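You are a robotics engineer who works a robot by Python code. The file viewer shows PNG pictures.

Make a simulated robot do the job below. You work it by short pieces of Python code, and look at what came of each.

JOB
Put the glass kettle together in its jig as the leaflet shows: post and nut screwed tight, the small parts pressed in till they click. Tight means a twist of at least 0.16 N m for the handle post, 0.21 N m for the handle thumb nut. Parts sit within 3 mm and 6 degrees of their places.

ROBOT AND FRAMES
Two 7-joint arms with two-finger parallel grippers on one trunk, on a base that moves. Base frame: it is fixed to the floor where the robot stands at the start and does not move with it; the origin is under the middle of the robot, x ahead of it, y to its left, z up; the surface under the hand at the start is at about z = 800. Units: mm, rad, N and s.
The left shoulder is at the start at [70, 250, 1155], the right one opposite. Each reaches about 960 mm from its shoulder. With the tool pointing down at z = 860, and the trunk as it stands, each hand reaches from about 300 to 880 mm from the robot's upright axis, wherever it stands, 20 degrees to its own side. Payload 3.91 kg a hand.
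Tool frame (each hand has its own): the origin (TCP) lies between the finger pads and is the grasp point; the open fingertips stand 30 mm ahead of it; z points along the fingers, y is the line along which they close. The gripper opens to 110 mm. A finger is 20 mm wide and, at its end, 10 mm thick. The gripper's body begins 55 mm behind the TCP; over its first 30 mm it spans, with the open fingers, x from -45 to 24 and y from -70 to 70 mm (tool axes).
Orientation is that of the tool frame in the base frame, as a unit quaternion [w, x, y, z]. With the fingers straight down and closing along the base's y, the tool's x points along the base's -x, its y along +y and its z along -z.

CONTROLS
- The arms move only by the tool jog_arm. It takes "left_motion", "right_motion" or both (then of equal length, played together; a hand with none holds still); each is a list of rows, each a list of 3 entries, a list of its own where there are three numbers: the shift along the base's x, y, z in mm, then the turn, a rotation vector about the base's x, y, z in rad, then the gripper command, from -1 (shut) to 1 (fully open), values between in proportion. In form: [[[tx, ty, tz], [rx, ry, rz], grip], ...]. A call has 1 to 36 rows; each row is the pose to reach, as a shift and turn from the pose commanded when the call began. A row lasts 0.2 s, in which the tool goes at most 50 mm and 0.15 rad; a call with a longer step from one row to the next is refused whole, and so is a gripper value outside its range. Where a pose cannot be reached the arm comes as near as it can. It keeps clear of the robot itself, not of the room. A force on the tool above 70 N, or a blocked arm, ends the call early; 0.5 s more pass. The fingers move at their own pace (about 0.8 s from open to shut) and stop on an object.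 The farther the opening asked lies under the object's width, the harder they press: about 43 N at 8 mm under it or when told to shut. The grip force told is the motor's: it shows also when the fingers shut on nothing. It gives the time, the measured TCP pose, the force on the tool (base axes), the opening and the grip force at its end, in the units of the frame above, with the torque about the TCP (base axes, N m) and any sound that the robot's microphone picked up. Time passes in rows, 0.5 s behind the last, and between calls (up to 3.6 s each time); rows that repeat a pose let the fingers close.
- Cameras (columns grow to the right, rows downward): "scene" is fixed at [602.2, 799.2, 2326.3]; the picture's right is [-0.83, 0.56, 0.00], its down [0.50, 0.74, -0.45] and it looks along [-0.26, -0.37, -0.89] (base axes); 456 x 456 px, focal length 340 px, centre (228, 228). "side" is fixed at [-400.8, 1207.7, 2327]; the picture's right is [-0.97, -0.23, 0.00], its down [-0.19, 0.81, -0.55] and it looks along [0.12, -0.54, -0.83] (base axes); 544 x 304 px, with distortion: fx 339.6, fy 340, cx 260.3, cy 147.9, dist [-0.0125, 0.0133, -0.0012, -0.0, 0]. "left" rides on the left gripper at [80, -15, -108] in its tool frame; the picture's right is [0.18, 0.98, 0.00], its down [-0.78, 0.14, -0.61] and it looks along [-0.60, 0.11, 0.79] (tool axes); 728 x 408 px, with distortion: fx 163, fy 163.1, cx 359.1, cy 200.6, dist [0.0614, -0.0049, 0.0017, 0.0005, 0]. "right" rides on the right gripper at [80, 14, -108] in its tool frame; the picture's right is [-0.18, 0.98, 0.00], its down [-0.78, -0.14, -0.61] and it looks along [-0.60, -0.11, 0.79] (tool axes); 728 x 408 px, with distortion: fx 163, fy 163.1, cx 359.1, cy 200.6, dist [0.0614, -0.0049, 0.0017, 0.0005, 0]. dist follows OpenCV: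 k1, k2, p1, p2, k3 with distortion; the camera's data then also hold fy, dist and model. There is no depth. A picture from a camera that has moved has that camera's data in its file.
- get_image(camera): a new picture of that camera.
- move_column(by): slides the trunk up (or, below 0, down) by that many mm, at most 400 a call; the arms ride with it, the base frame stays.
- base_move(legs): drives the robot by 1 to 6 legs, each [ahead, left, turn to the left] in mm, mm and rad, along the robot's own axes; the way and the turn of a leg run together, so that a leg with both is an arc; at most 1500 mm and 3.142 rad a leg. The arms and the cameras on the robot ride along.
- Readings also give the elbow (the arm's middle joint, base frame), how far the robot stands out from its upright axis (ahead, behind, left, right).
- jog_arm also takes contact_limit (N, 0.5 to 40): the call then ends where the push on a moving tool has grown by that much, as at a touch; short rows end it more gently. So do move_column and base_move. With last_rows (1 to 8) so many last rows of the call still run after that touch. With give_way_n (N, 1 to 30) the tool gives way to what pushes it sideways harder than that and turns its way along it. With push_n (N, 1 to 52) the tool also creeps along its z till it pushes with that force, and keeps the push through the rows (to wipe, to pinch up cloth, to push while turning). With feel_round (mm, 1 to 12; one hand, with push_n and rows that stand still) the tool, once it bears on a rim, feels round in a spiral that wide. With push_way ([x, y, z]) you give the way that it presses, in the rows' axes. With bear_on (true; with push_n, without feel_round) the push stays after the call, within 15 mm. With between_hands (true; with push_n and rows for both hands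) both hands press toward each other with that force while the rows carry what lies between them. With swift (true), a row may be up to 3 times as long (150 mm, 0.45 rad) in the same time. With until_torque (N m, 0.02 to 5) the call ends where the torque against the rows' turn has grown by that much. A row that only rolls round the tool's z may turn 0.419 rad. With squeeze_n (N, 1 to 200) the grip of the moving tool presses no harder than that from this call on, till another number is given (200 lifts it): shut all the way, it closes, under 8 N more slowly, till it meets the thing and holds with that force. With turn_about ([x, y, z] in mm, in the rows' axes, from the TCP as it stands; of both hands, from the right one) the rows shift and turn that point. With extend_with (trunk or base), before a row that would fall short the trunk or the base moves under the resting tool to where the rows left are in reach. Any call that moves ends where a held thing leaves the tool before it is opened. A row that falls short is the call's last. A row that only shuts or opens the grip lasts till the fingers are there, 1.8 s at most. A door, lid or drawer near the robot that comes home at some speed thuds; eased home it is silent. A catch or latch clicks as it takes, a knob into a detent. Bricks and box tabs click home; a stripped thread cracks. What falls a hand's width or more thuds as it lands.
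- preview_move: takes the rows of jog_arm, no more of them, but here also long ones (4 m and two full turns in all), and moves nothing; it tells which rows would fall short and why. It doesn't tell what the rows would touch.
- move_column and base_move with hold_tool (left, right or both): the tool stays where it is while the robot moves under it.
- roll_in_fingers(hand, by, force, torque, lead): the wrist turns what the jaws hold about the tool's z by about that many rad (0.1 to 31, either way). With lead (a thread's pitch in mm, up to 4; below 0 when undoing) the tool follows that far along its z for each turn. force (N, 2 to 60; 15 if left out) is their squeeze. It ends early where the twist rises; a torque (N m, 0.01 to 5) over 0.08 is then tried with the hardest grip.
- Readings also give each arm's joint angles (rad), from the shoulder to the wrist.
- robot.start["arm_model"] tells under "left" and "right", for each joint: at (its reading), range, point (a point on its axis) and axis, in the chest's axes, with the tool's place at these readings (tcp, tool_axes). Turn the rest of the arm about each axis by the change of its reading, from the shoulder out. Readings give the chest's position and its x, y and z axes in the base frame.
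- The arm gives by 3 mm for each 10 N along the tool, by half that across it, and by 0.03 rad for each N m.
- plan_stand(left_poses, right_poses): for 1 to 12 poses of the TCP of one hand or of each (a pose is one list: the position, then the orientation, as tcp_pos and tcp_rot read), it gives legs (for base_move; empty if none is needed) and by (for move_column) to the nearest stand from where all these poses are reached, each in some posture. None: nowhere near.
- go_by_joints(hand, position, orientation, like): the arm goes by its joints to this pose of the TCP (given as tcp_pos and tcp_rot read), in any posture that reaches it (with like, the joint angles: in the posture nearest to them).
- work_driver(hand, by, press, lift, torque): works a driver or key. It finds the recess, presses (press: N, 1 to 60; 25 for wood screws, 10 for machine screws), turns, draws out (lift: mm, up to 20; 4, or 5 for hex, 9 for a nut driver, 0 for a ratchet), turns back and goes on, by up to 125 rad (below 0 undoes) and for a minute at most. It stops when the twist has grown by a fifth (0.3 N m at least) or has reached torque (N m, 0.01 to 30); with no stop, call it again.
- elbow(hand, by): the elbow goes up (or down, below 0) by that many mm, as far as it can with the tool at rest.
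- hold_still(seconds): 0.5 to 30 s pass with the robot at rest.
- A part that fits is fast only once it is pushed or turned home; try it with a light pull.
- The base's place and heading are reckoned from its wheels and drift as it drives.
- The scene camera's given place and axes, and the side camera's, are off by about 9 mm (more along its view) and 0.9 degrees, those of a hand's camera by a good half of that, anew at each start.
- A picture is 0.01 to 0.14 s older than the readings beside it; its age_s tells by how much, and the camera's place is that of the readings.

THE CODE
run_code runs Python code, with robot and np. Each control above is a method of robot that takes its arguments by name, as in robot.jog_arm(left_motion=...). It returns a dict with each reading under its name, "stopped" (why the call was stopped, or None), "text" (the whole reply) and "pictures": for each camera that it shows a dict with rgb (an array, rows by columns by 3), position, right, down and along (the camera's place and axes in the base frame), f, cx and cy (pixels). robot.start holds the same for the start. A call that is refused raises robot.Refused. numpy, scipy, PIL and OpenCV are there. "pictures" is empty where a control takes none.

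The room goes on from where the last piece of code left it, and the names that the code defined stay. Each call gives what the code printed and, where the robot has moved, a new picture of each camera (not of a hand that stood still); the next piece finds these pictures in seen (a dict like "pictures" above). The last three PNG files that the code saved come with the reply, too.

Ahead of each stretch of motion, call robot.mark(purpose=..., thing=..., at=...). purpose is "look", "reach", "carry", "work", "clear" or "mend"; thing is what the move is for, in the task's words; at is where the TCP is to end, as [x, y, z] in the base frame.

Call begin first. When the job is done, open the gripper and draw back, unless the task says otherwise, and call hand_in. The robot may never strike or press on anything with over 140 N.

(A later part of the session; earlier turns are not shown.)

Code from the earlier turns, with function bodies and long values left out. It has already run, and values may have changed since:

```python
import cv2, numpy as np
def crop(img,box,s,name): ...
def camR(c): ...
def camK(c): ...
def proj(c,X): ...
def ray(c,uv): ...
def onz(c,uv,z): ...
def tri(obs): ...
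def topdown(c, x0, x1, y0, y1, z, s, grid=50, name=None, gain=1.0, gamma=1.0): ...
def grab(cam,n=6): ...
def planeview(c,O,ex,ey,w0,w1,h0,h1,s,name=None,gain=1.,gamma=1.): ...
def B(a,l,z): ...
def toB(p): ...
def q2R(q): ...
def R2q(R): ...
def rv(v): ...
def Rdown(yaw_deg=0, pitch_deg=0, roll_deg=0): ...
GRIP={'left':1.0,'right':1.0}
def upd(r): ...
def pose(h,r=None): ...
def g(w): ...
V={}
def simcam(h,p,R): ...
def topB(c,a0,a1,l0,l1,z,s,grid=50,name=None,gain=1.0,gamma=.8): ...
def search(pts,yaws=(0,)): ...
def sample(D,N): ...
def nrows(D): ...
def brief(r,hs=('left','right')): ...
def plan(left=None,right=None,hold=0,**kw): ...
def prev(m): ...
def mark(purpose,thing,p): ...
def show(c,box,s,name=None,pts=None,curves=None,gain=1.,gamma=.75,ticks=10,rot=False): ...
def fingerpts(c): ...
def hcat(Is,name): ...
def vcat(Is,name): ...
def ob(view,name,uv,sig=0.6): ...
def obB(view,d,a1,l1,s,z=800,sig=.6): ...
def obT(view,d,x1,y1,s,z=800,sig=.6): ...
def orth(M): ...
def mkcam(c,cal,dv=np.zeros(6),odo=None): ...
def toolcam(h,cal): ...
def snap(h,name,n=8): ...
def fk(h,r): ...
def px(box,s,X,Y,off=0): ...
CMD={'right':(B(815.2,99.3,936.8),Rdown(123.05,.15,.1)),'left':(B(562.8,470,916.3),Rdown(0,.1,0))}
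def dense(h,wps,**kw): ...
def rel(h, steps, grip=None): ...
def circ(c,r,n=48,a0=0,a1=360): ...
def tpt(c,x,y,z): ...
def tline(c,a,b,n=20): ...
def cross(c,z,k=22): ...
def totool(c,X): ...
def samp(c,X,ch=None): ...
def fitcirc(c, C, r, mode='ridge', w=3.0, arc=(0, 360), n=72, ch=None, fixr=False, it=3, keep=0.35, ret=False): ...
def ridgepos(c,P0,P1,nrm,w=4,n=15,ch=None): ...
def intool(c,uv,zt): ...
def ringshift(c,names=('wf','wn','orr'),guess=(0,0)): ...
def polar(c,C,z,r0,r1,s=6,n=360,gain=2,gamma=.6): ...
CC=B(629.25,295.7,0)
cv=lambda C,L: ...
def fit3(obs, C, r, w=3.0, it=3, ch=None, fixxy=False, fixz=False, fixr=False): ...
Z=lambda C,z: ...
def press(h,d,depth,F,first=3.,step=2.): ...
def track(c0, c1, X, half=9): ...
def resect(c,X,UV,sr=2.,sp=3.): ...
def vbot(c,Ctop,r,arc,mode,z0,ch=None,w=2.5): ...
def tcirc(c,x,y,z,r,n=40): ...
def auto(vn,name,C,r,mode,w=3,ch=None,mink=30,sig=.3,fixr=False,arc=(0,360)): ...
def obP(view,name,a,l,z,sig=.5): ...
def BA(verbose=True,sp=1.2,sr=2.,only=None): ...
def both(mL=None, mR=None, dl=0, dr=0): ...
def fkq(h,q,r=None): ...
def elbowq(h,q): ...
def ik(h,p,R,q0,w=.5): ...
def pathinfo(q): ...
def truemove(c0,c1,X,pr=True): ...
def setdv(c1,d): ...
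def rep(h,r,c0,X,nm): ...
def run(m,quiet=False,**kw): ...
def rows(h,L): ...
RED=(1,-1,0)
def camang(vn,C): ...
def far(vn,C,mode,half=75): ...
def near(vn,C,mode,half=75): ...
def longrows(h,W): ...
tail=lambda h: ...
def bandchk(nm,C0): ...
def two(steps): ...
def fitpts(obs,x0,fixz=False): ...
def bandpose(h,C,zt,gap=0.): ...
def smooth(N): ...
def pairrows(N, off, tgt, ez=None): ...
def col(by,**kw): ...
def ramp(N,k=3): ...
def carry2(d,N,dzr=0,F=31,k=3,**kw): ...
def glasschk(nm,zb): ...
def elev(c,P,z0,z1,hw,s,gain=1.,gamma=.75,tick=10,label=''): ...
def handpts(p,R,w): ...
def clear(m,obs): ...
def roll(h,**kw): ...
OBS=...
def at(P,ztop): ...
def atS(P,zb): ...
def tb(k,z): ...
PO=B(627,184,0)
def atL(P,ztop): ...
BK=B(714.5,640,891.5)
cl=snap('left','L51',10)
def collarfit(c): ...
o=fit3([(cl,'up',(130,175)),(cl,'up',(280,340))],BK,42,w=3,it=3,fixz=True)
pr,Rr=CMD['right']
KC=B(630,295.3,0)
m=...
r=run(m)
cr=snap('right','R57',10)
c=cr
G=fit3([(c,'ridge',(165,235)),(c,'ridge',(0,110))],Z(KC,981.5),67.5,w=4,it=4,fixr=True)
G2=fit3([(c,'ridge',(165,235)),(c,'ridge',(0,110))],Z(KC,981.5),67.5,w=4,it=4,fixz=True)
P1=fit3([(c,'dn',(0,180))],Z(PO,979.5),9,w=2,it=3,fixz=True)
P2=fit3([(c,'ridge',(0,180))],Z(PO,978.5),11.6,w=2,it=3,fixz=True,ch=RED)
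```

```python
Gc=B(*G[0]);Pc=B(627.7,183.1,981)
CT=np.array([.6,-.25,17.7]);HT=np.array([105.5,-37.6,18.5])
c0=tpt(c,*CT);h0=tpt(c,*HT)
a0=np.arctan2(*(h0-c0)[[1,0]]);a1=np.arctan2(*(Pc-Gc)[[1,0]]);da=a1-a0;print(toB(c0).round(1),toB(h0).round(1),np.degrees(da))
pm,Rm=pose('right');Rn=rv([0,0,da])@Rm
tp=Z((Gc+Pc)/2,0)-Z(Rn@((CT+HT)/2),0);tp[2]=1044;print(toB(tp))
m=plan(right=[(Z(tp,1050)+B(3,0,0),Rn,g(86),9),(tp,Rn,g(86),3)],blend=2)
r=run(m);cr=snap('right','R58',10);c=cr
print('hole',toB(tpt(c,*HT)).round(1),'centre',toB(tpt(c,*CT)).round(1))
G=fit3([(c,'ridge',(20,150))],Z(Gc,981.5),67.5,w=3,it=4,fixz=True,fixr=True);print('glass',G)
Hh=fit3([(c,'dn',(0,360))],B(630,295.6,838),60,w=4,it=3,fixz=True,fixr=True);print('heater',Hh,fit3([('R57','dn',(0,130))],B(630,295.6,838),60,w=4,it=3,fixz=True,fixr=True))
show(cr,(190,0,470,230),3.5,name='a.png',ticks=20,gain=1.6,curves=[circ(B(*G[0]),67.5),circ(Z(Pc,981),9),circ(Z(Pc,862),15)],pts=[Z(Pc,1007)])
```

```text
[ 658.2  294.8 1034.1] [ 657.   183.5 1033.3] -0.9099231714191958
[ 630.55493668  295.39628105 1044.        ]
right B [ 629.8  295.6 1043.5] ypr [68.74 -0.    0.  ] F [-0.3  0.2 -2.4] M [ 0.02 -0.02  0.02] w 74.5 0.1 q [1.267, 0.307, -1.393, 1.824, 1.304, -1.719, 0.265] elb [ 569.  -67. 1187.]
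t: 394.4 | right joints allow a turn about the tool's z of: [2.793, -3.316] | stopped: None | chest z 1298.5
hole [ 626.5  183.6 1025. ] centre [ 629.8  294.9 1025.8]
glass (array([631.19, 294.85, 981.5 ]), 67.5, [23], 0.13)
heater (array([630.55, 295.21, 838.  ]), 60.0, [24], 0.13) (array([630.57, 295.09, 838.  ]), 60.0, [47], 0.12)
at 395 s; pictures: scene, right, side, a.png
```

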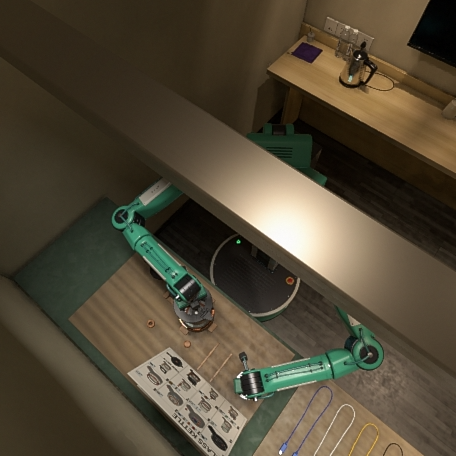

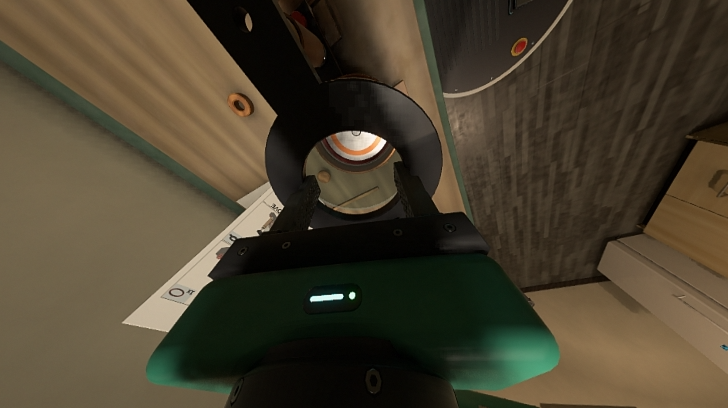

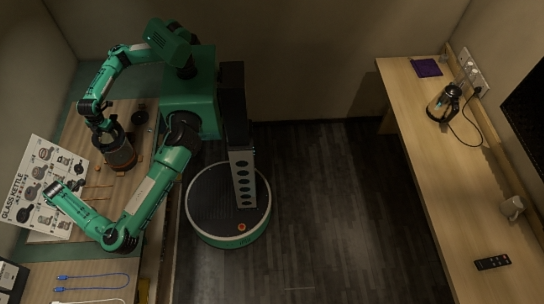

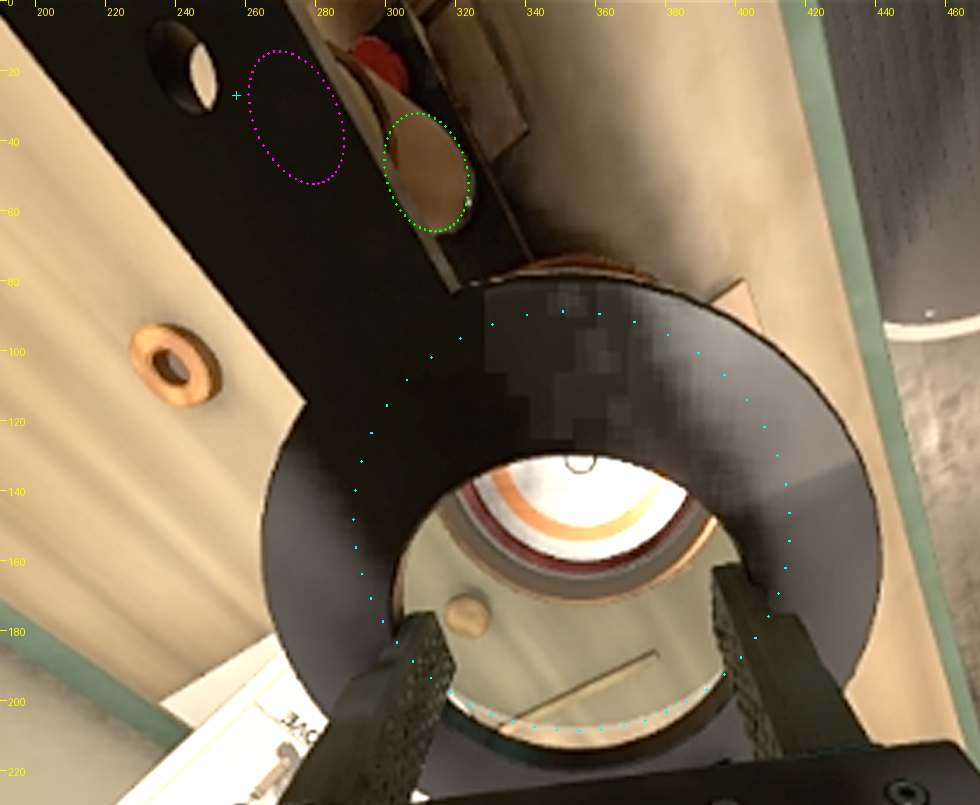

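```python
print(toB(CMD['right'][0]-pose('right')[0]).round(2))
zs=[.7,1.5,2.5,3.5,4.5,5.5,7,9,12,15,18,20,21.5,23,24.5,26,27.5,29,30.5,32,33.5,35]
r=run(rel('right',[(.8*min(1,(i+1)/2),-.15,-z) for i,z in enumerate(zs)]),contact_limit=3)
cr=snap('right','R59',10);c=cr
print('hole',toB(tpt(c,*HT)).round(1),'centre',toB(tpt(c,*CT)).round(1))
show(cr,(190,0,470,230),3.5,name='a.png',ticks=20,gain=2,curves=[tcirc(c,*HT,4.45),tcirc(c,*CT,75.4)])
```

```text
[ 0.52 -0.12  0.32]
right B [ 628.6  295.6 1011.9] ypr [68.82 -0.07 -0.25] F [ 1.3  0.1 -0.1] M [-0.13  0.01  0.06] w 74.5 0.0 q [1.225, 0.309, -1.426, 1.806, 1.251, -1.679, 0.248] elb [ 561.  -70. 1173.]
t: 402.5 | right joints allow a turn about the tool's z of: [2.793, -3.316] | stopped in row 22 (right hand): the force on the tool changed by as much as was asked; the commanded pose now lies on the row's line, as far along as the tool got | stopped: stopped in row 22 (right hand): the force on the tool changed by as much as was asked; the commanded pose now lies on the row's line, as far along as the tool got | chest z 1298.5
hole [625.6 183.6 993.7] centre [628.7 294.9 994.2]
at 404 s; pictures: scene, right, side, a.png
```

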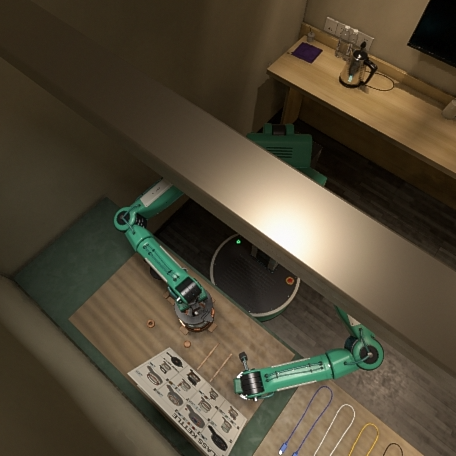

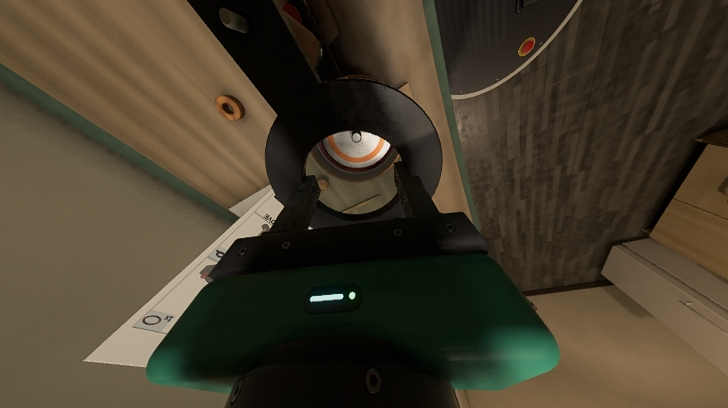

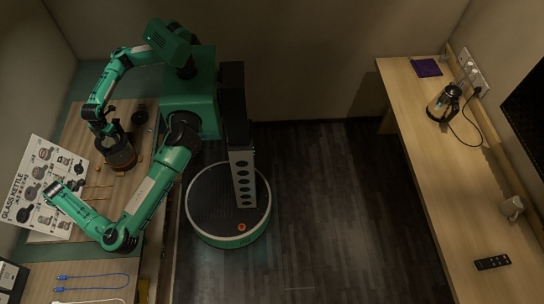

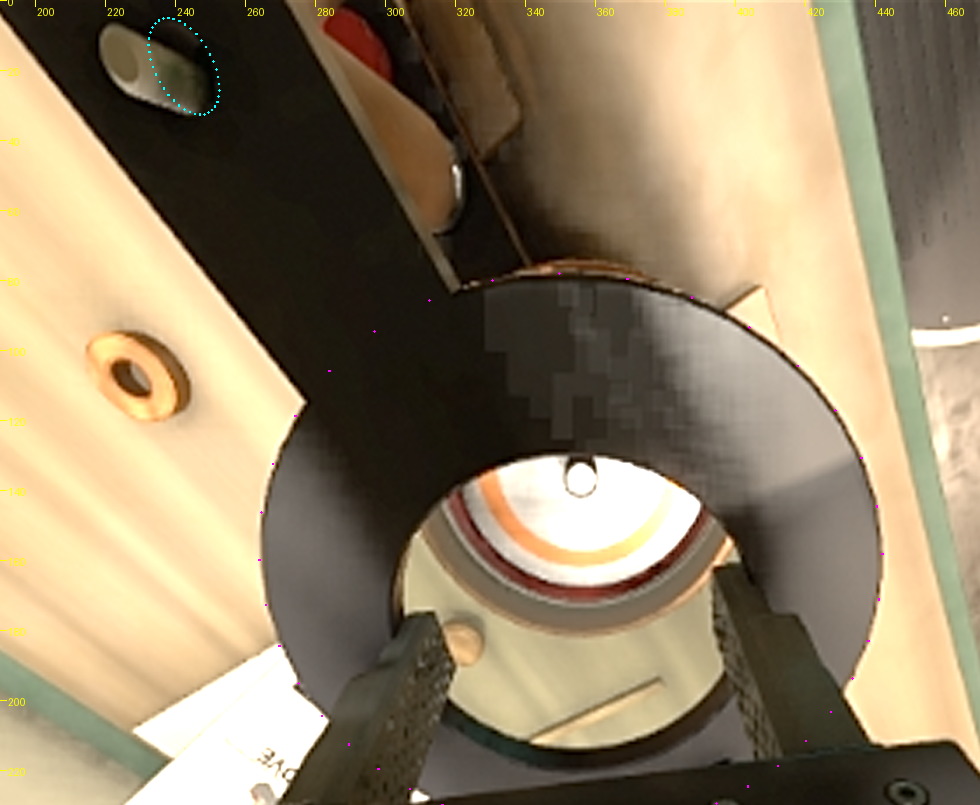

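```python
pr,Rr=CMD['right'];NU=B(515.2,112,822)
for k in['R45','R46']:print(k,fit3([(k,'abs',(0,360))],NU,13.4,w=3,it=3,fixz=True))
OBS.update(glass=(Z(KC,995),76),tab=(B(626,195,995),34),slot=(B(631,370,1010),32))
for k in['sleeve','collar','post']:OBS.pop(k)
mo=rows('right',[(0,0,0,g(66)),(0,0,0,g(58))]);GRIP['right']=g(58)
m=plan(right=[(pr+[0,0,48],Rr,g(50),20),(B(535,150,1050),Rdown(70),g(46),42),(Z(NU,960),Rdown(70),g(46),42),(Z(NU,882),Rdown(70),g(46),26)],blend=[12,35,30])
m['right_motion']=mo['right_motion']+m['right_motion']
clear(m,OBS);pv=robot.preview_move(**m)['text'];print(pv)
if 'every row' in pv:
    mark('reach','handle thumb nut',Z(NU,844))
    r=run(m);cr=snap('right','R60',10)
    show(cr,(320,125,390,195),9,name='a.png',ticks=10,gain=1.3,curves=[circ(NU,13.5),circ(NU,3)])
```

```text
R45 (array([513.02, 114.07, 822.  ]), 13.23, [46], 0.22)
R46 (array([512.73, 113.76, 822.  ]), 13.36, [54], 0.22)
right glass [-16, -16, -5, 14, 31, 28, 26, 48, 85, 71, 86, 90, 90, 90, 90]
right stud [77, 77, 77, 90, 78, 40, 20, 34, 60, 49, 59, 63, 63, 63, 63]
right lid [209, 209, 209, 210, 198, 192, 190, 188, 172, 137, 98, 72, 46, 27, 25]
right tab [50, 50, 50, 50, 38, 28, 26, 24, 41, 56, 35, 39, 39, 39, 39]
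right slot [28, 28, 28, 28, 40, 82, 99, 127, 165, 185, 201, 205, 205, 205, 205]
every row is in reach
right B [517.4 113.2 881.5] ypr [69.79  0.23  0.25] F [ 0.4 -0.5 -0.3] M [-0.01  0.   -0.04] w 46.1 0.1 q [0.92, 0.817, -1.536, 2.162, 0.953, -1.454, 0.147] elb [ 425. -245. 1124.]
t: 410.2 | right joints allow a turn about the tool's z of: [3.491, -3.491] | stopped: None | chest z 1299.0
at 410 s; pictures: scene, right, side, a.png
```

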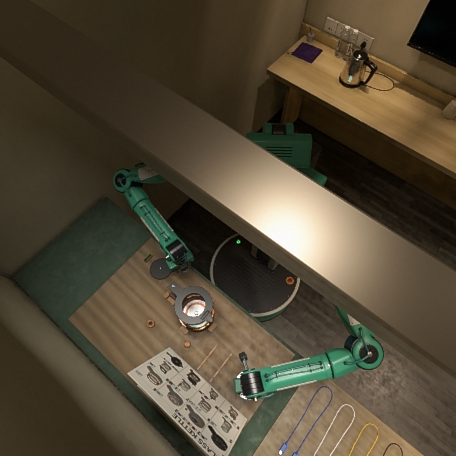

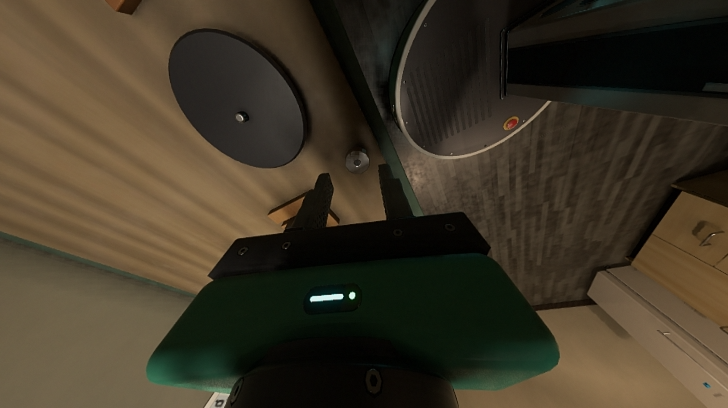

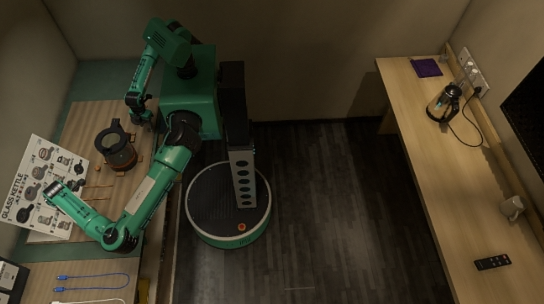

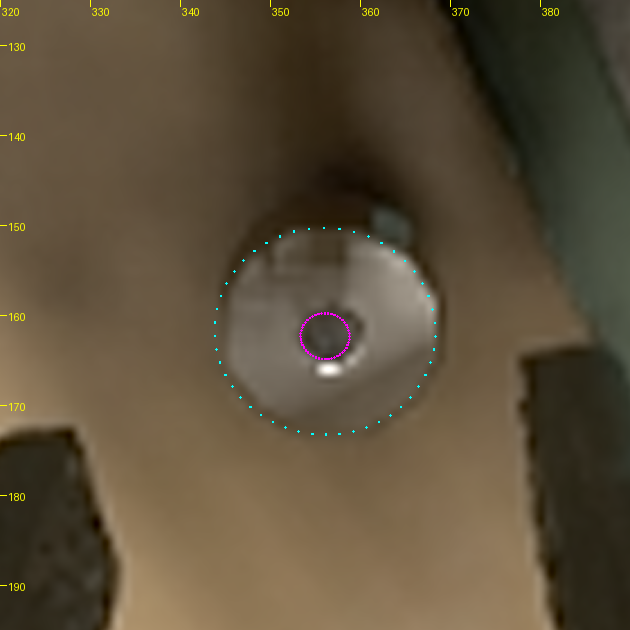

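```python
Is=[]
for k in['R45','R46','R52','R60','L50']:
    c=V[k];u,v=proj(c,NU[None])[0];Is.append(show(c,(u-20,v-20,u+20,v+20),9,ticks=10,gain=1.3,curves=[circ(NU,13.5),circ(Z(NU,806.2),13.5)]))
    print(k,toB(c['position']).round(0),fit3([(c,'up',(0,360))],NU if k in('R60','R52','L50') else B(513,114,822),3.6,w=2.5,it=4,fixz=True))
hcat(Is,'a.png')
```

```text
R45 [ 704.   31. 1007.] (array([513.8 , 113.99, 822.  ]), 2.5, [51], 0.18)
R46 [703.  35. 969.] (array([513.43, 113.71, 822.  ]), 2.57, [36], 0.08)
R52 [ 567.  128. 1069.] (array([514.7 , 110.76, 822.  ]), 4.0, [44], 0.17)
R60 [474.  45. 990.] (array([514.35, 112.07, 822.  ]), 3.83, [49], 0.09)
L50 [ 579.  113. 1116.] (array([514.99, 111.34, 822.  ]), 3.43, [60], 0.16)
at 410 s; pictures: a.png
```

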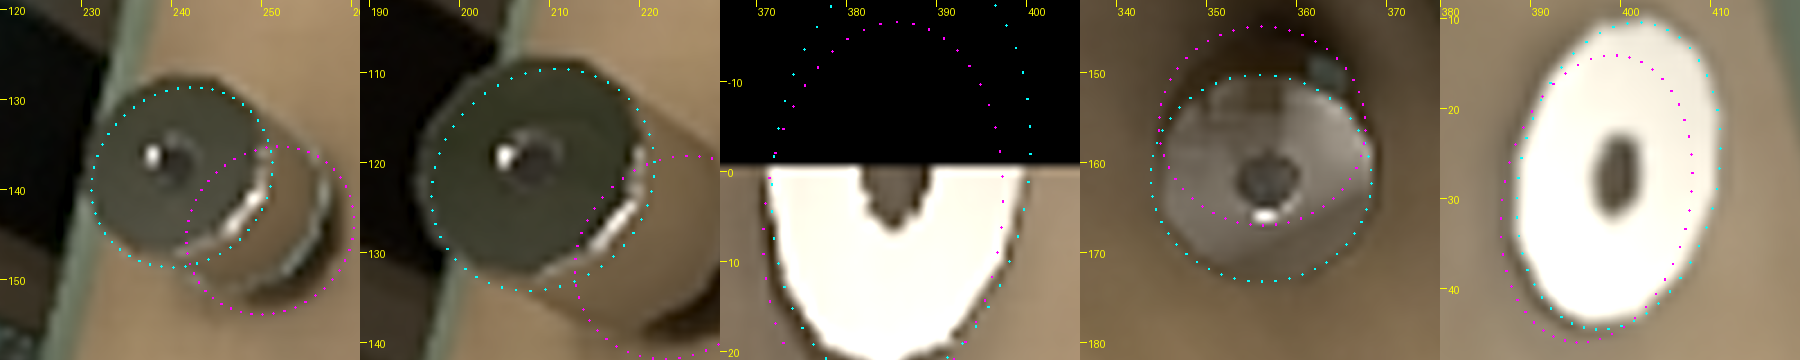

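```python
NU=B(514.4,112.0,822);R70=Rdown(70)
m=plan(right=[(Z(NU,868),R70,g(42),8),(Z(NU,850),R70,g(38),10),(Z(NU,843.5),R70,g(36),4)],blend=3)
last=m['right_motion'][-1];m['right_motion']+=[[last[0],last[1],last[2]],[last[0],last[1],-1]]
r=run(m,squeeze_n=25);cr=snap('right','R61',10);c=cr
o=fit3([(c,'up',(0,360))],NU,3.6,w=2.5,it=4,fixz=True);print(o,totool(c,B(*o[0])).round(2))
show(cr,(325,150,385,205),11,name='a.png',ticks=10,gain=1.5,curves=[circ(B(*o[0]),13.4),circ(B(*o[0]),o[1]),circ(Z(B(*o[0]),806.2),13.4)])
```

```text
right B [517.1 112.  842.9] ypr [ 6.996e+01 -1.600e-01 -1.000e-02] F [-0.4  0.4 -0.2] M [-0.02  0.02  0.01] w 26.5 24.3 q [0.883, 0.801, -1.581, 2.096, 0.894, -1.389, 0.134] elb [ 421. -240. 1112.]
t: 412.5 | right joints allow a turn about the tool's z of: [4.189, -3.491] | stopped: None | chest z 1298.9
(array([510.96, 113.05, 822.  ]), 3.85, [20], 0.23) [ 1.05  6.13 20.9 ]
at 413 s; pictures: scene, right, side, a.png
```

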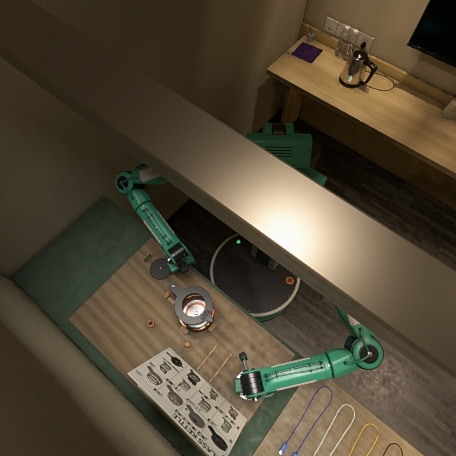

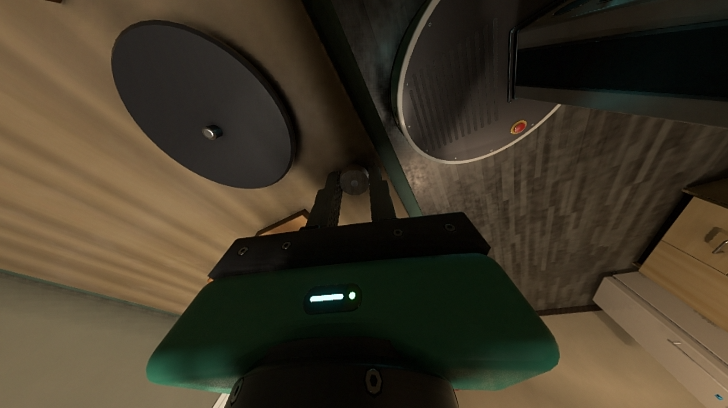

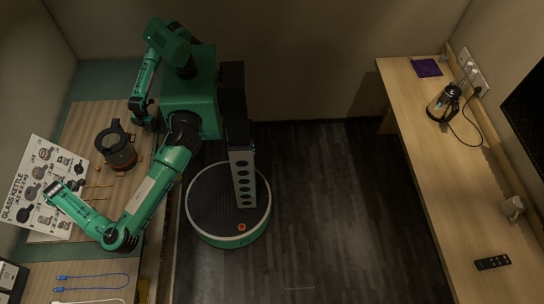

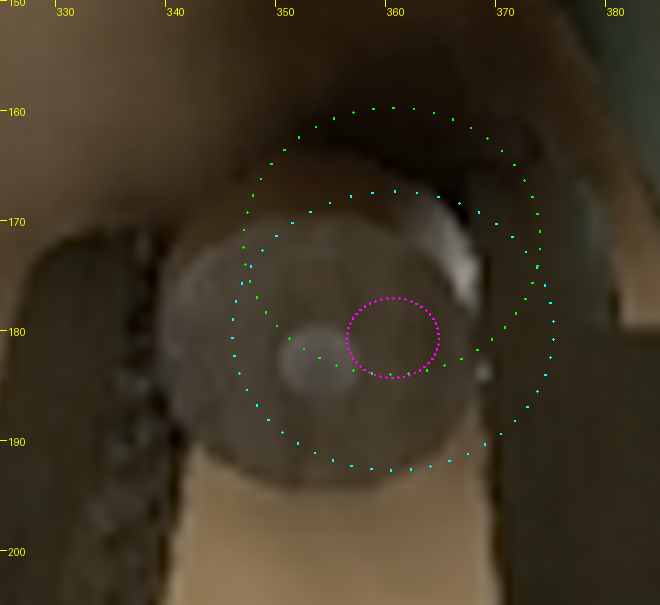

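```python
P=onz(c,np.array([353.9,182.2]),822);print(totool(c,P).round(2))
o=fit3([(c,'up',(30,110))],P,13.6,w=1.5,it=3,fixz=True,fixr=True);print(o,totool(c,B(*o[0])).round(2))
o=fit3([(c,'dn',(0,360))],P,3.6,w=1.5,it=3,fixz=True);print(o,totool(c,B(*o[0])).round(2))
NT=np.array([0.,-.3,36.7])
pr,Rr=CMD['right'];PS=B(626.5,183.5,1007)
def atN(P,zb): return Z(P,zb)-R70@NT
mark('carry','handle thumb nut',atN(PS,1004))
m=plan(right=[(pr+[0,0,50],R70,-1,25),(atN(B(545,125,0),1030),R70,-1,44),(atN(PS,1030),R70,-1,26),(atN(PS,1027),R70,-1,3)],blend=[20,40,2])
clear(m,OBS)
for a in m['right_motion']: print(toB(pr+a[0]+R70@NT).round(0),end=' ')
r=run(m);cr=snap('right','R62',10);c=cr
show(cr,(320,130,390,205),10,name='a.png',ticks=10,gain=2,curves=[tcirc(c,0,-.3,20.9,13.6),tcirc(c,*NT,13.6),circ(Z(PS,994.2),4.5),circ(PS,2.5)])
```

```text
[ 0.65 -0.34 20.9 ]
(array([517.43, 111.99, 822.  ]), 13.6, [60], 0.15) [-0.17 -0.31 20.9 ]
(array([517.49, 111.97, 822.  ]), 3.4, [51], 0.1) [-0.17 -0.37 20.9 ]
right glass [90, 90, 88, 82, 76, 100, 86, 66, 45, 38, 36, 35]
right stud [63, 63, 59, 52, 46, 81, 61, 39, 26, 26, 24, 23]
right lid [39, 44, 50, 92, 134, 176, 199, 202, 202, 202, 200, 199]
right tab [39, 39, 36, 29, 58, 60, 39, 38, 38, 38, 36, 35]
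[516. 112. 820.] [516. 112. 844.] [519. 114. 878.] [526. 117. 920.] [534. 120. 962.] [ 542.  124. 1004.] [ 561.  137. 1027.] [ 582.  151. 1030.] [ 602.  166. 1030.] [ 623.  181. 1030.] [ 627.  184. 1028.] [ 627.  184. 1027.] right B [ 628.3  184.1 1061.1] ypr [ 6.996e+01 -1.600e-01 -1.000e-02] F [ 0.4 -0.3 -0.8] M [ 0.01 -0.01  0.04] w 26.5 24.2 q [1.26, 0.583, -1.335, 1.99, 1.354, -1.73, 0.131] elb [ 524. -168. 1199.]
t: 415.9 | right joints allow a turn about the tool's z of: [2.967, -3.142] | stopped: None | chest z 1299.9
at 416 s; pictures: scene, right, side, a.png
```

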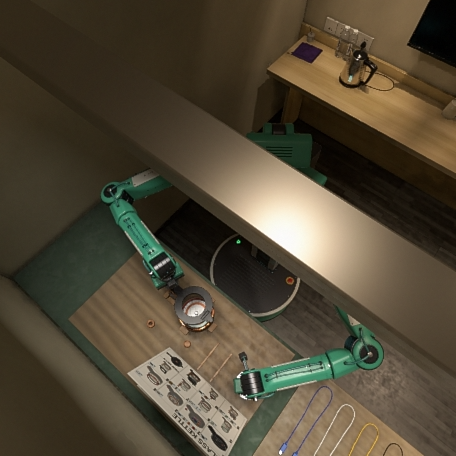

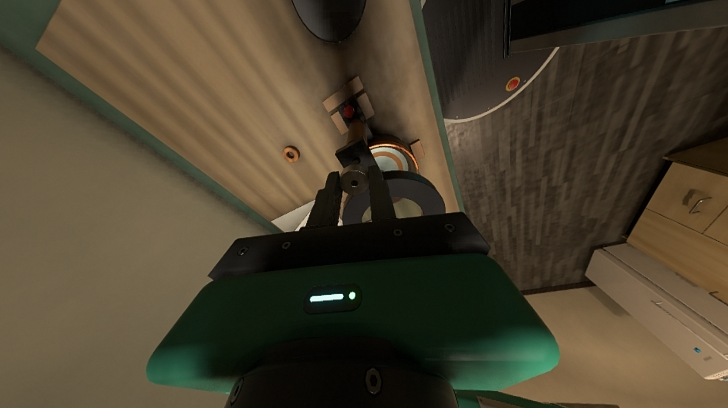

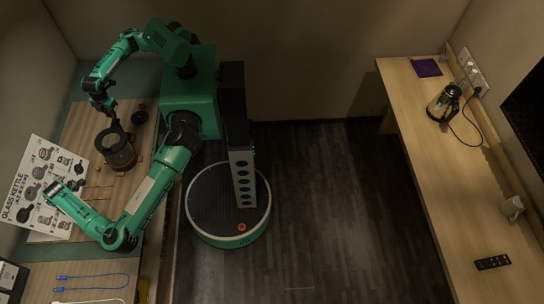

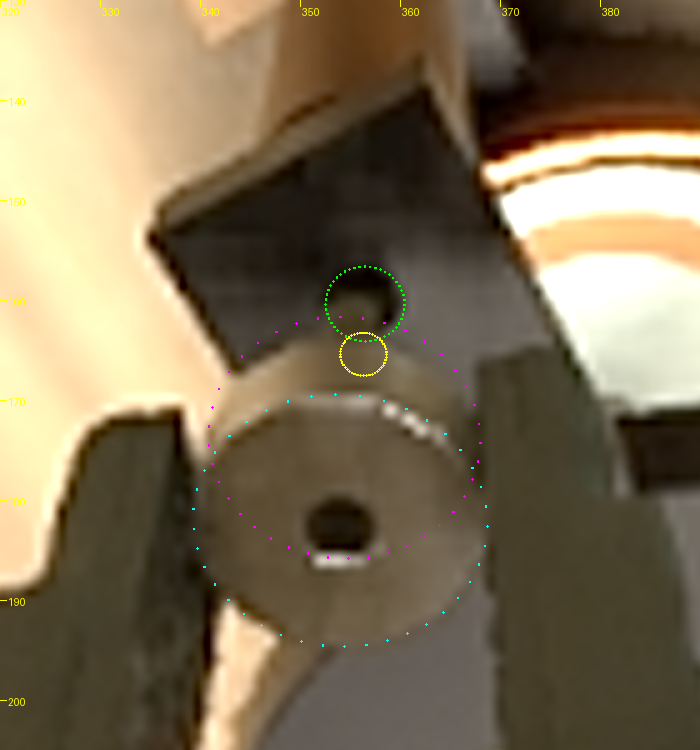

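```python
Is=[]
for k,Cn_ in(('R45',B(512.5,114.3,0)),('R46',B(512.3,114,0))):
    c_=V[k];d=(Cn_-c_['position'])*[1,1,0];d/=np.linalg.norm(d)
    Is.append(elev(c_,Cn_-13.9*d,795,850,20,12,gain=1.4,tick=5,label=k))
Is.append(elev(cr,tpt(cr,12,-.3,0),1012,1067,20,12,gain=2,tick=5))
hcat(Is,'a.png')
o=fit3([(cr,'up',(140,330))],Z(PS,994.2),4.5,w=2,it=3,fixz=True);print('tab hole',o)
for z in(994.2,):
    for uv in((334.6,153.3),(362.3,138.6),(356,160.8)): print(toB(onz(cr,np.array(uv),z)).round(1))
```

```text
tab hole (array([626.78, 183.27, 994.2 ]), 4.63, [29], 0.07)
[643.4 164.3 994.2]
[609.1 165.6 994.2]
[627.2 183.5 994.2]
at 416 s; pictures: a.png
```

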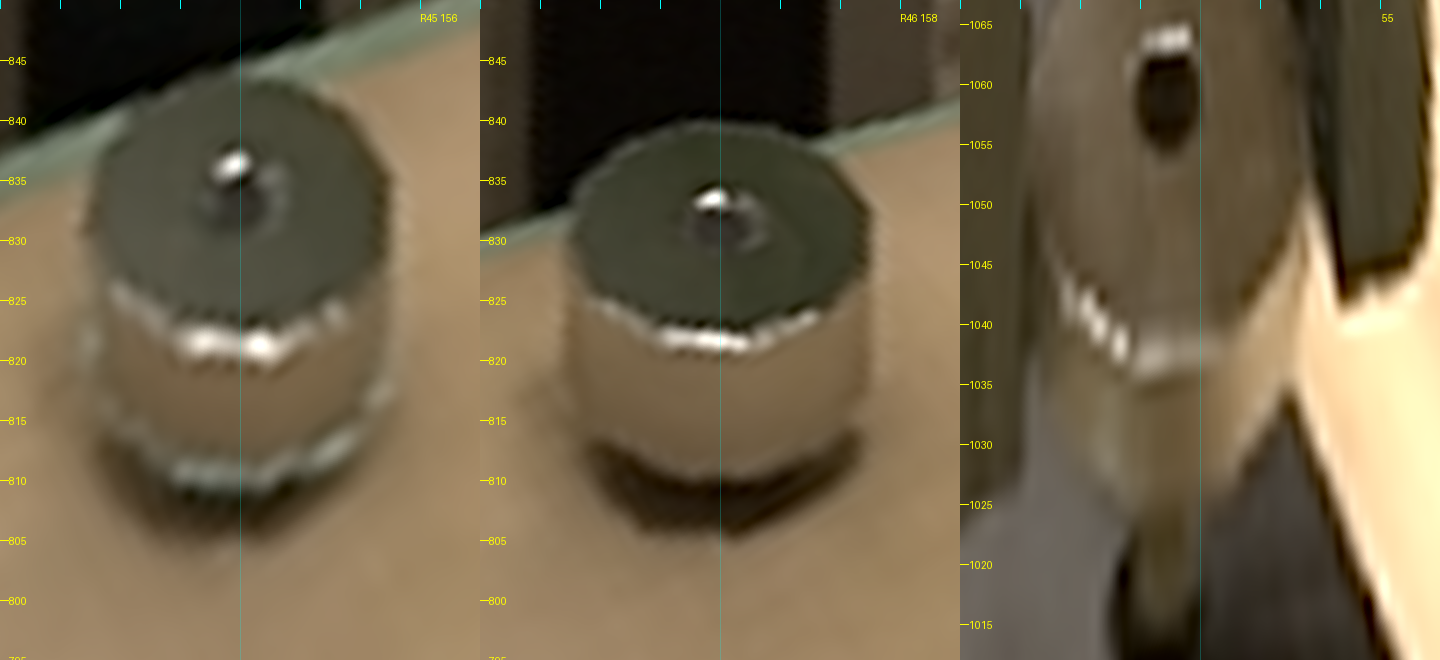

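```python
c9=V['R59']
o=fit3([(c9,'dn',(0,360))],onz(c9,np.array([224.2,16.]),1007),2.3,w=1.2,it=3,fixz=True);print(o)
for z in(1005,1007,1009): print(z,toB(onz(c9,proj(c9,B(*o[0])[None])[0],z)-tpt(c9,*HT)).round(2))
hcat([show(c9,(208,0,262,42),11,ticks=10,gain=3.5,curves=[tcirc(c9,*HT,4.45),circ(B(*o[0]),o[1]),circ(Z(B(*o[0]),993.7),3)]),show(cr,(346,150,366,170),24,ticks=5,gain=3)],'a.png')
```

```text
(array([ 626.9 ,  184.81, 1007.  ]), 3.18, [46], 0.09)
1005 [ 2.03  0.45 11.31]
1007 [ 1.26  1.24 13.31]
1009 [ 0.49  2.02 15.31]
at 416 s; pictures: a.png
```

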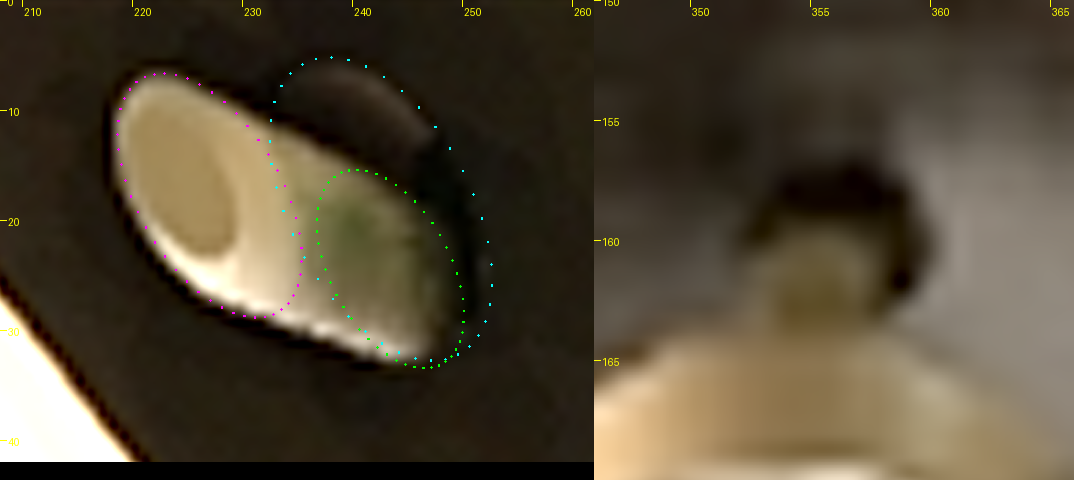

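```python
PS=B(628.0,184.35,1007);NT=np.array([-.2,-.3,36.7]);S=tpt(cr,*NT);d=toB(PS-S)[:2];e=toB(CMD['right'][0]-pose('right')[0]);print(d.round(2),e.round(2))
d=d-e[:2]*.5
zs=[3,7,11,14,16,17.5,19,20.5,22,23.5,25,26.5,28]
mark('work','handle thumb nut',atN(PS,994.2))
r=run(rel('right',[(d[0],d[1],-z) for z in zs]),contact_limit=4)
cr=snap('right','R63',10);c=cr;print('boss bottom',toB(tpt(c,*NT)).round(1))
show(cr,(320,135,390,205),9,name='a.png',ticks=10,gain=2,curves=[tcirc(c,-.2,-.3,20.9,13.6)])
```

```text
[-0.67  0.31] [-1.38 -0.29  1.69]
right B [ 626.8  183.8 1034.7] ypr [ 6.996e+01 -1.600e-01 -1.000e-02] F [-0.8  1.7 -0.6] M [0.01 0.03 0.04] w 26.4 23.9 q [1.222, 0.585, -1.36, 1.977, 1.307, -1.695, 0.117] elb [ 518. -172. 1187.]
t: 419.4 | right joints allow a turn about the tool's z of: [2.967, -3.142] | stopped in row 13 (right hand): the force on the tool changed by as much as was asked; the commanded pose now lies on the row's line, as far along as the tool got | stopped: stopped in row 13 (right hand): the force on the tool changed by as much as was asked; the commanded pose now lies on the row's line, as far along as the tool got | chest z 1299.9
boss bottom [627.1 183.7 998. ]
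at 419 s; pictures: scene, right, side, a.png
```

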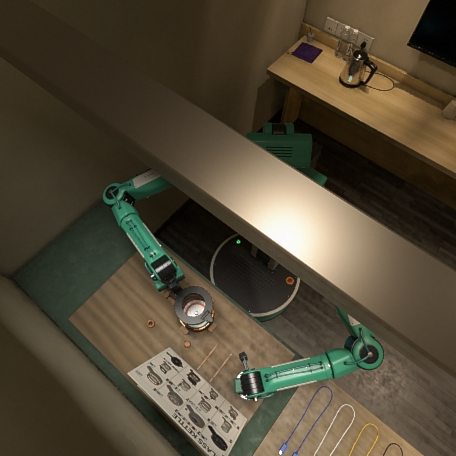

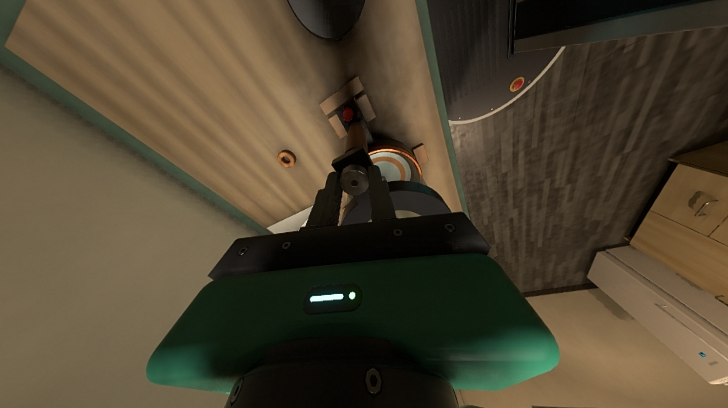

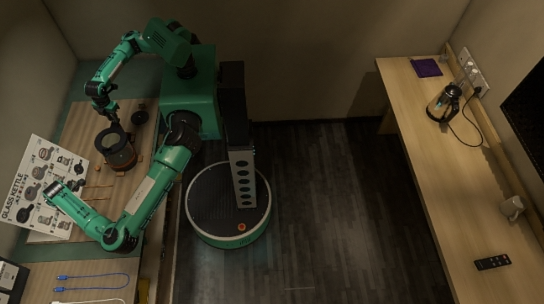

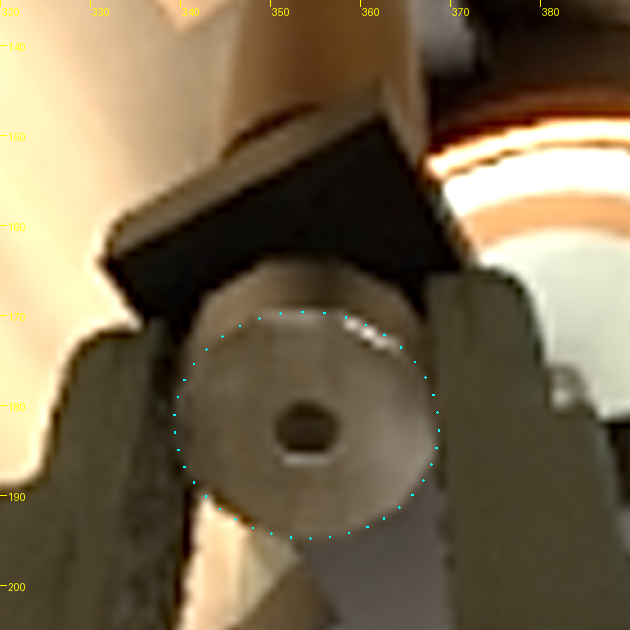

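```python
r=roll('right',by=31,force=15,torque=0.29,lead=1.0)
cr=snap('right','R64',10);c=cr
show(cr,(315,135,395,205),8,name='a.png',ticks=10,gain=2,curves=[tcirc(c,-.2,-.3,20.9,13.6)])
```

```text
right B [ 627.6  181.8 1033.2] ypr [-81.09   0.48  -0.1 ] F [ 0.5  0.1 -0.1] M [-0.02 -0.01 -0.01] w 42.8 0.1 q [0.885, 0.456, -0.956, 1.977, 1.063, -2.014, 2.618] elb [ 484. -125. 1077.]
t: 486.6 | fingers rolled: 21.468 | strokes: 8 | stopped: None | chest z 1299.6
at 487 s; pictures: scene, right, side, a.png
```

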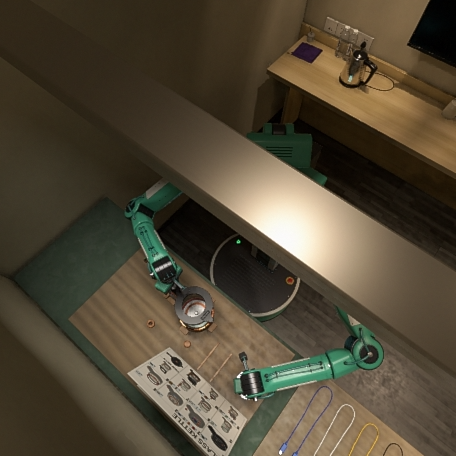

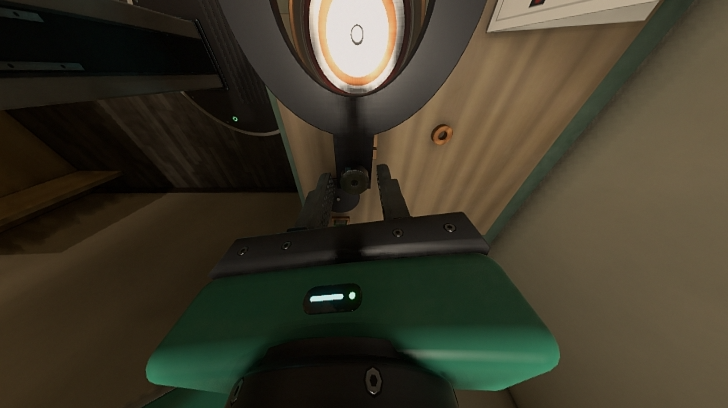

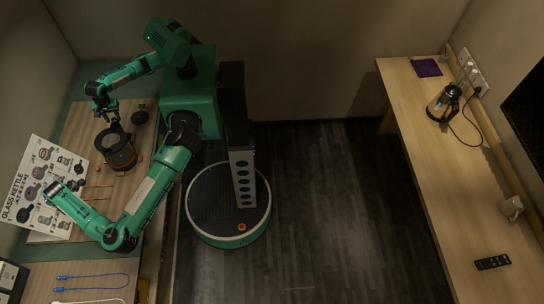

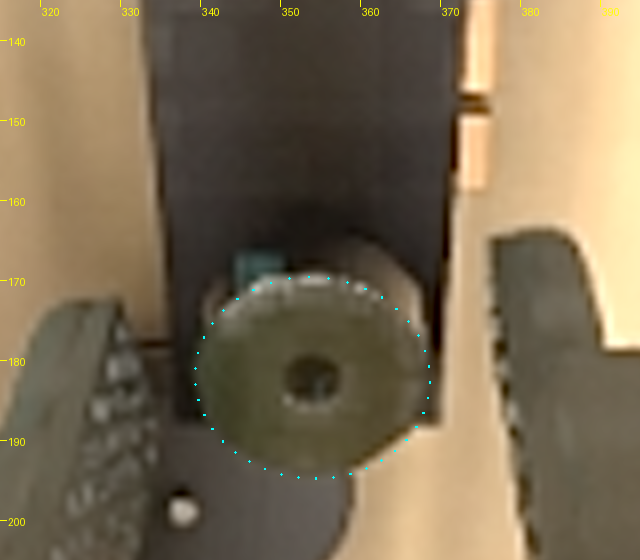

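```python
r=roll('right',by=20,force=15,torque=0.29,lead=1.0)
cr=snap('right','R65',10);c=cr
show(cr,(315,135,395,205),8,name='a.png',ticks=10,gain=2,curves=[tcirc(c,-.2,-.3,20.9,13.6)])
```

```text
right B [ 627.3  181.7 1034.2] ypr [-51.11   0.43  -0.59] F [ 0.6  0.6 -0.3] M [-0.   -0.05 -0.02] w 41.5 0.0 q [0.922, 0.476, -1.0, 1.976, 1.094, -1.984, 2.119] elb [ 493. -132. 1092.]
t: 521.2 | fingers rolled: 5.69 | strokes: 4 | stopped: the twist at the wrist rose to the torque asked for | stopped: the twist at the wrist rose to the torque asked for | chest z 1299.6
at 521 s; pictures: scene, right, side, a.png
```

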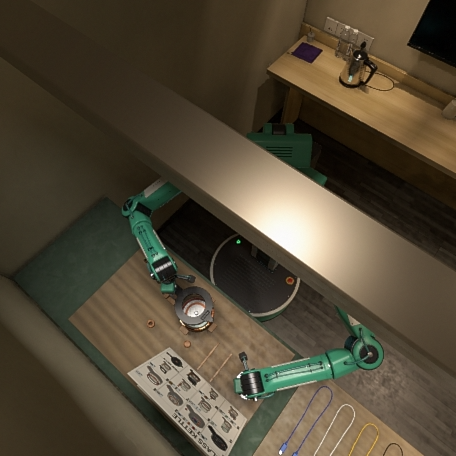

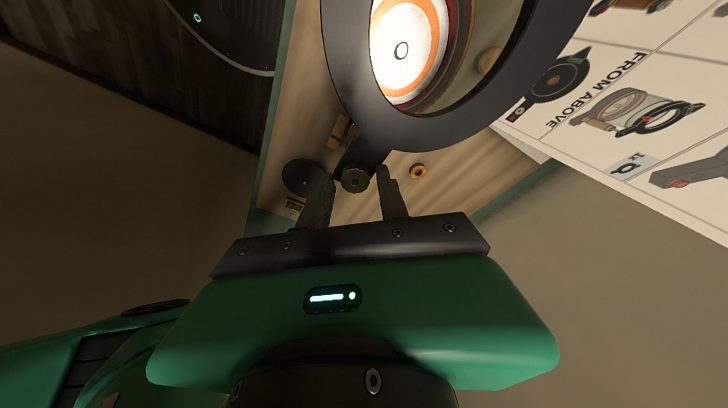

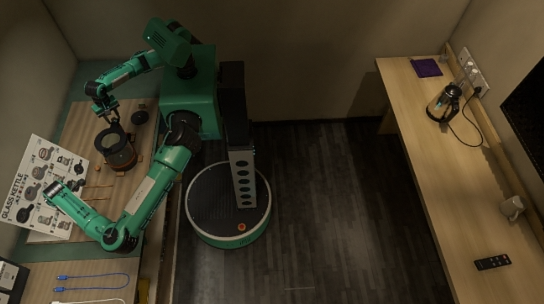

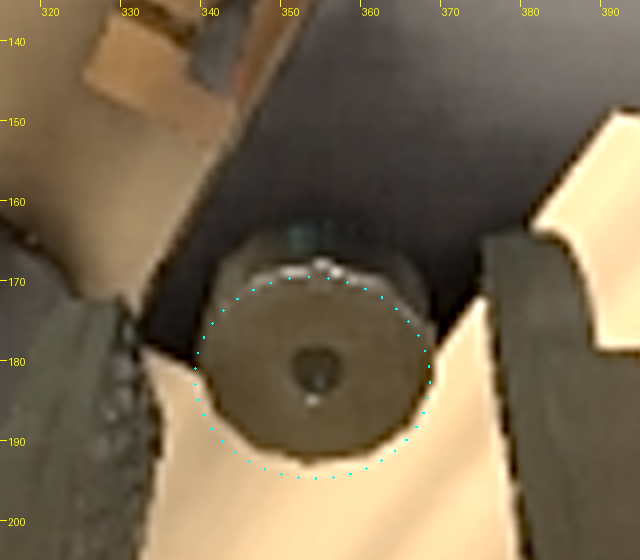

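```python
FI=B(570,-62,830);Is=[];L_=[]
for k,c in V.items():
    if not isinstance(c,dict) or 'tcp' not in c: continue
    uv=proj(c,FI[None])[0]
    if 15<uv[0]<713 and 15<uv[1]<393:
        t=totool(c,FI);ct=totool(c,c['position']);s=(-55-ct[2])/(t[2]-ct[2]) if t[2]!=ct[2] else 9;q=ct+(t-ct)*s
        hid=(0<s<1 and q[0]<26 and abs(q[1])<70)
        if not hid: L_.append((np.linalg.norm(c['position']-FI).round(),k,toB(c['position']).round().tolist(),uv.round().tolist()))
L_.sort();[print(x) for x in L_[:14]]
for d,k,p,uv in L_[:8]:
    c=V[k];w=50*163/d*1.3;Is.append(show(c,(uv[0]-w,uv[1]-w,uv[0]+w,uv[1]+w),220/w,ticks=20,gain=1.5))
vcat([hcat(Is[:4],None),hcat(Is[4:],None)],'a.png')
```

```text
(np.float64(216.0), 'R46', [703.0, 35.0, 969.0], [204.0, 316.0])
(np.float64(233.0), 'R30', [637.0, -114.0, 1047.0], [423.0, 114.0])
(np.float64(234.0), 'R29', [639.0, -115.0, 1047.0], [425.0, 113.0])
(np.float64(241.0), 'R45', [704.0, 31.0, 1007.0], [243.0, 292.0])
(np.float64(255.0), 'L18', [545.0, 140.0, 984.0], [18.0, 26.0])
(np.float64(256.0), 't3', [544.0, 140.0, 984.0], [17.0, 26.0])
(np.float64(257.0), 'L17', [544.0, 140.0, 986.0], [25.0, 28.0])
(np.float64(258.0), 'L22', [543.0, 140.0, 988.0], [32.0, 32.0])
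(np.float64(260.0), 'L15', [545.0, 139.0, 993.0], [44.0, 30.0])
(np.float64(260.0), 'L23', [544.0, 141.0, 991.0], [39.0, 32.0])
(np.float64(263.0), 'L21', [546.0, 139.0, 998.0], [52.0, 29.0])
(np.float64(268.0), 'L20', [546.0, 140.0, 1005.0], [65.0, 31.0])
(np.float64(271.0), 'L12', [548.0, 137.0, 1012.0], [82.0, 30.0])
(np.float64(292.0), 'R28', [639.0, -114.0, 1108.0], [412.0, 105.0])
at 521 s; pictures: a.png
```

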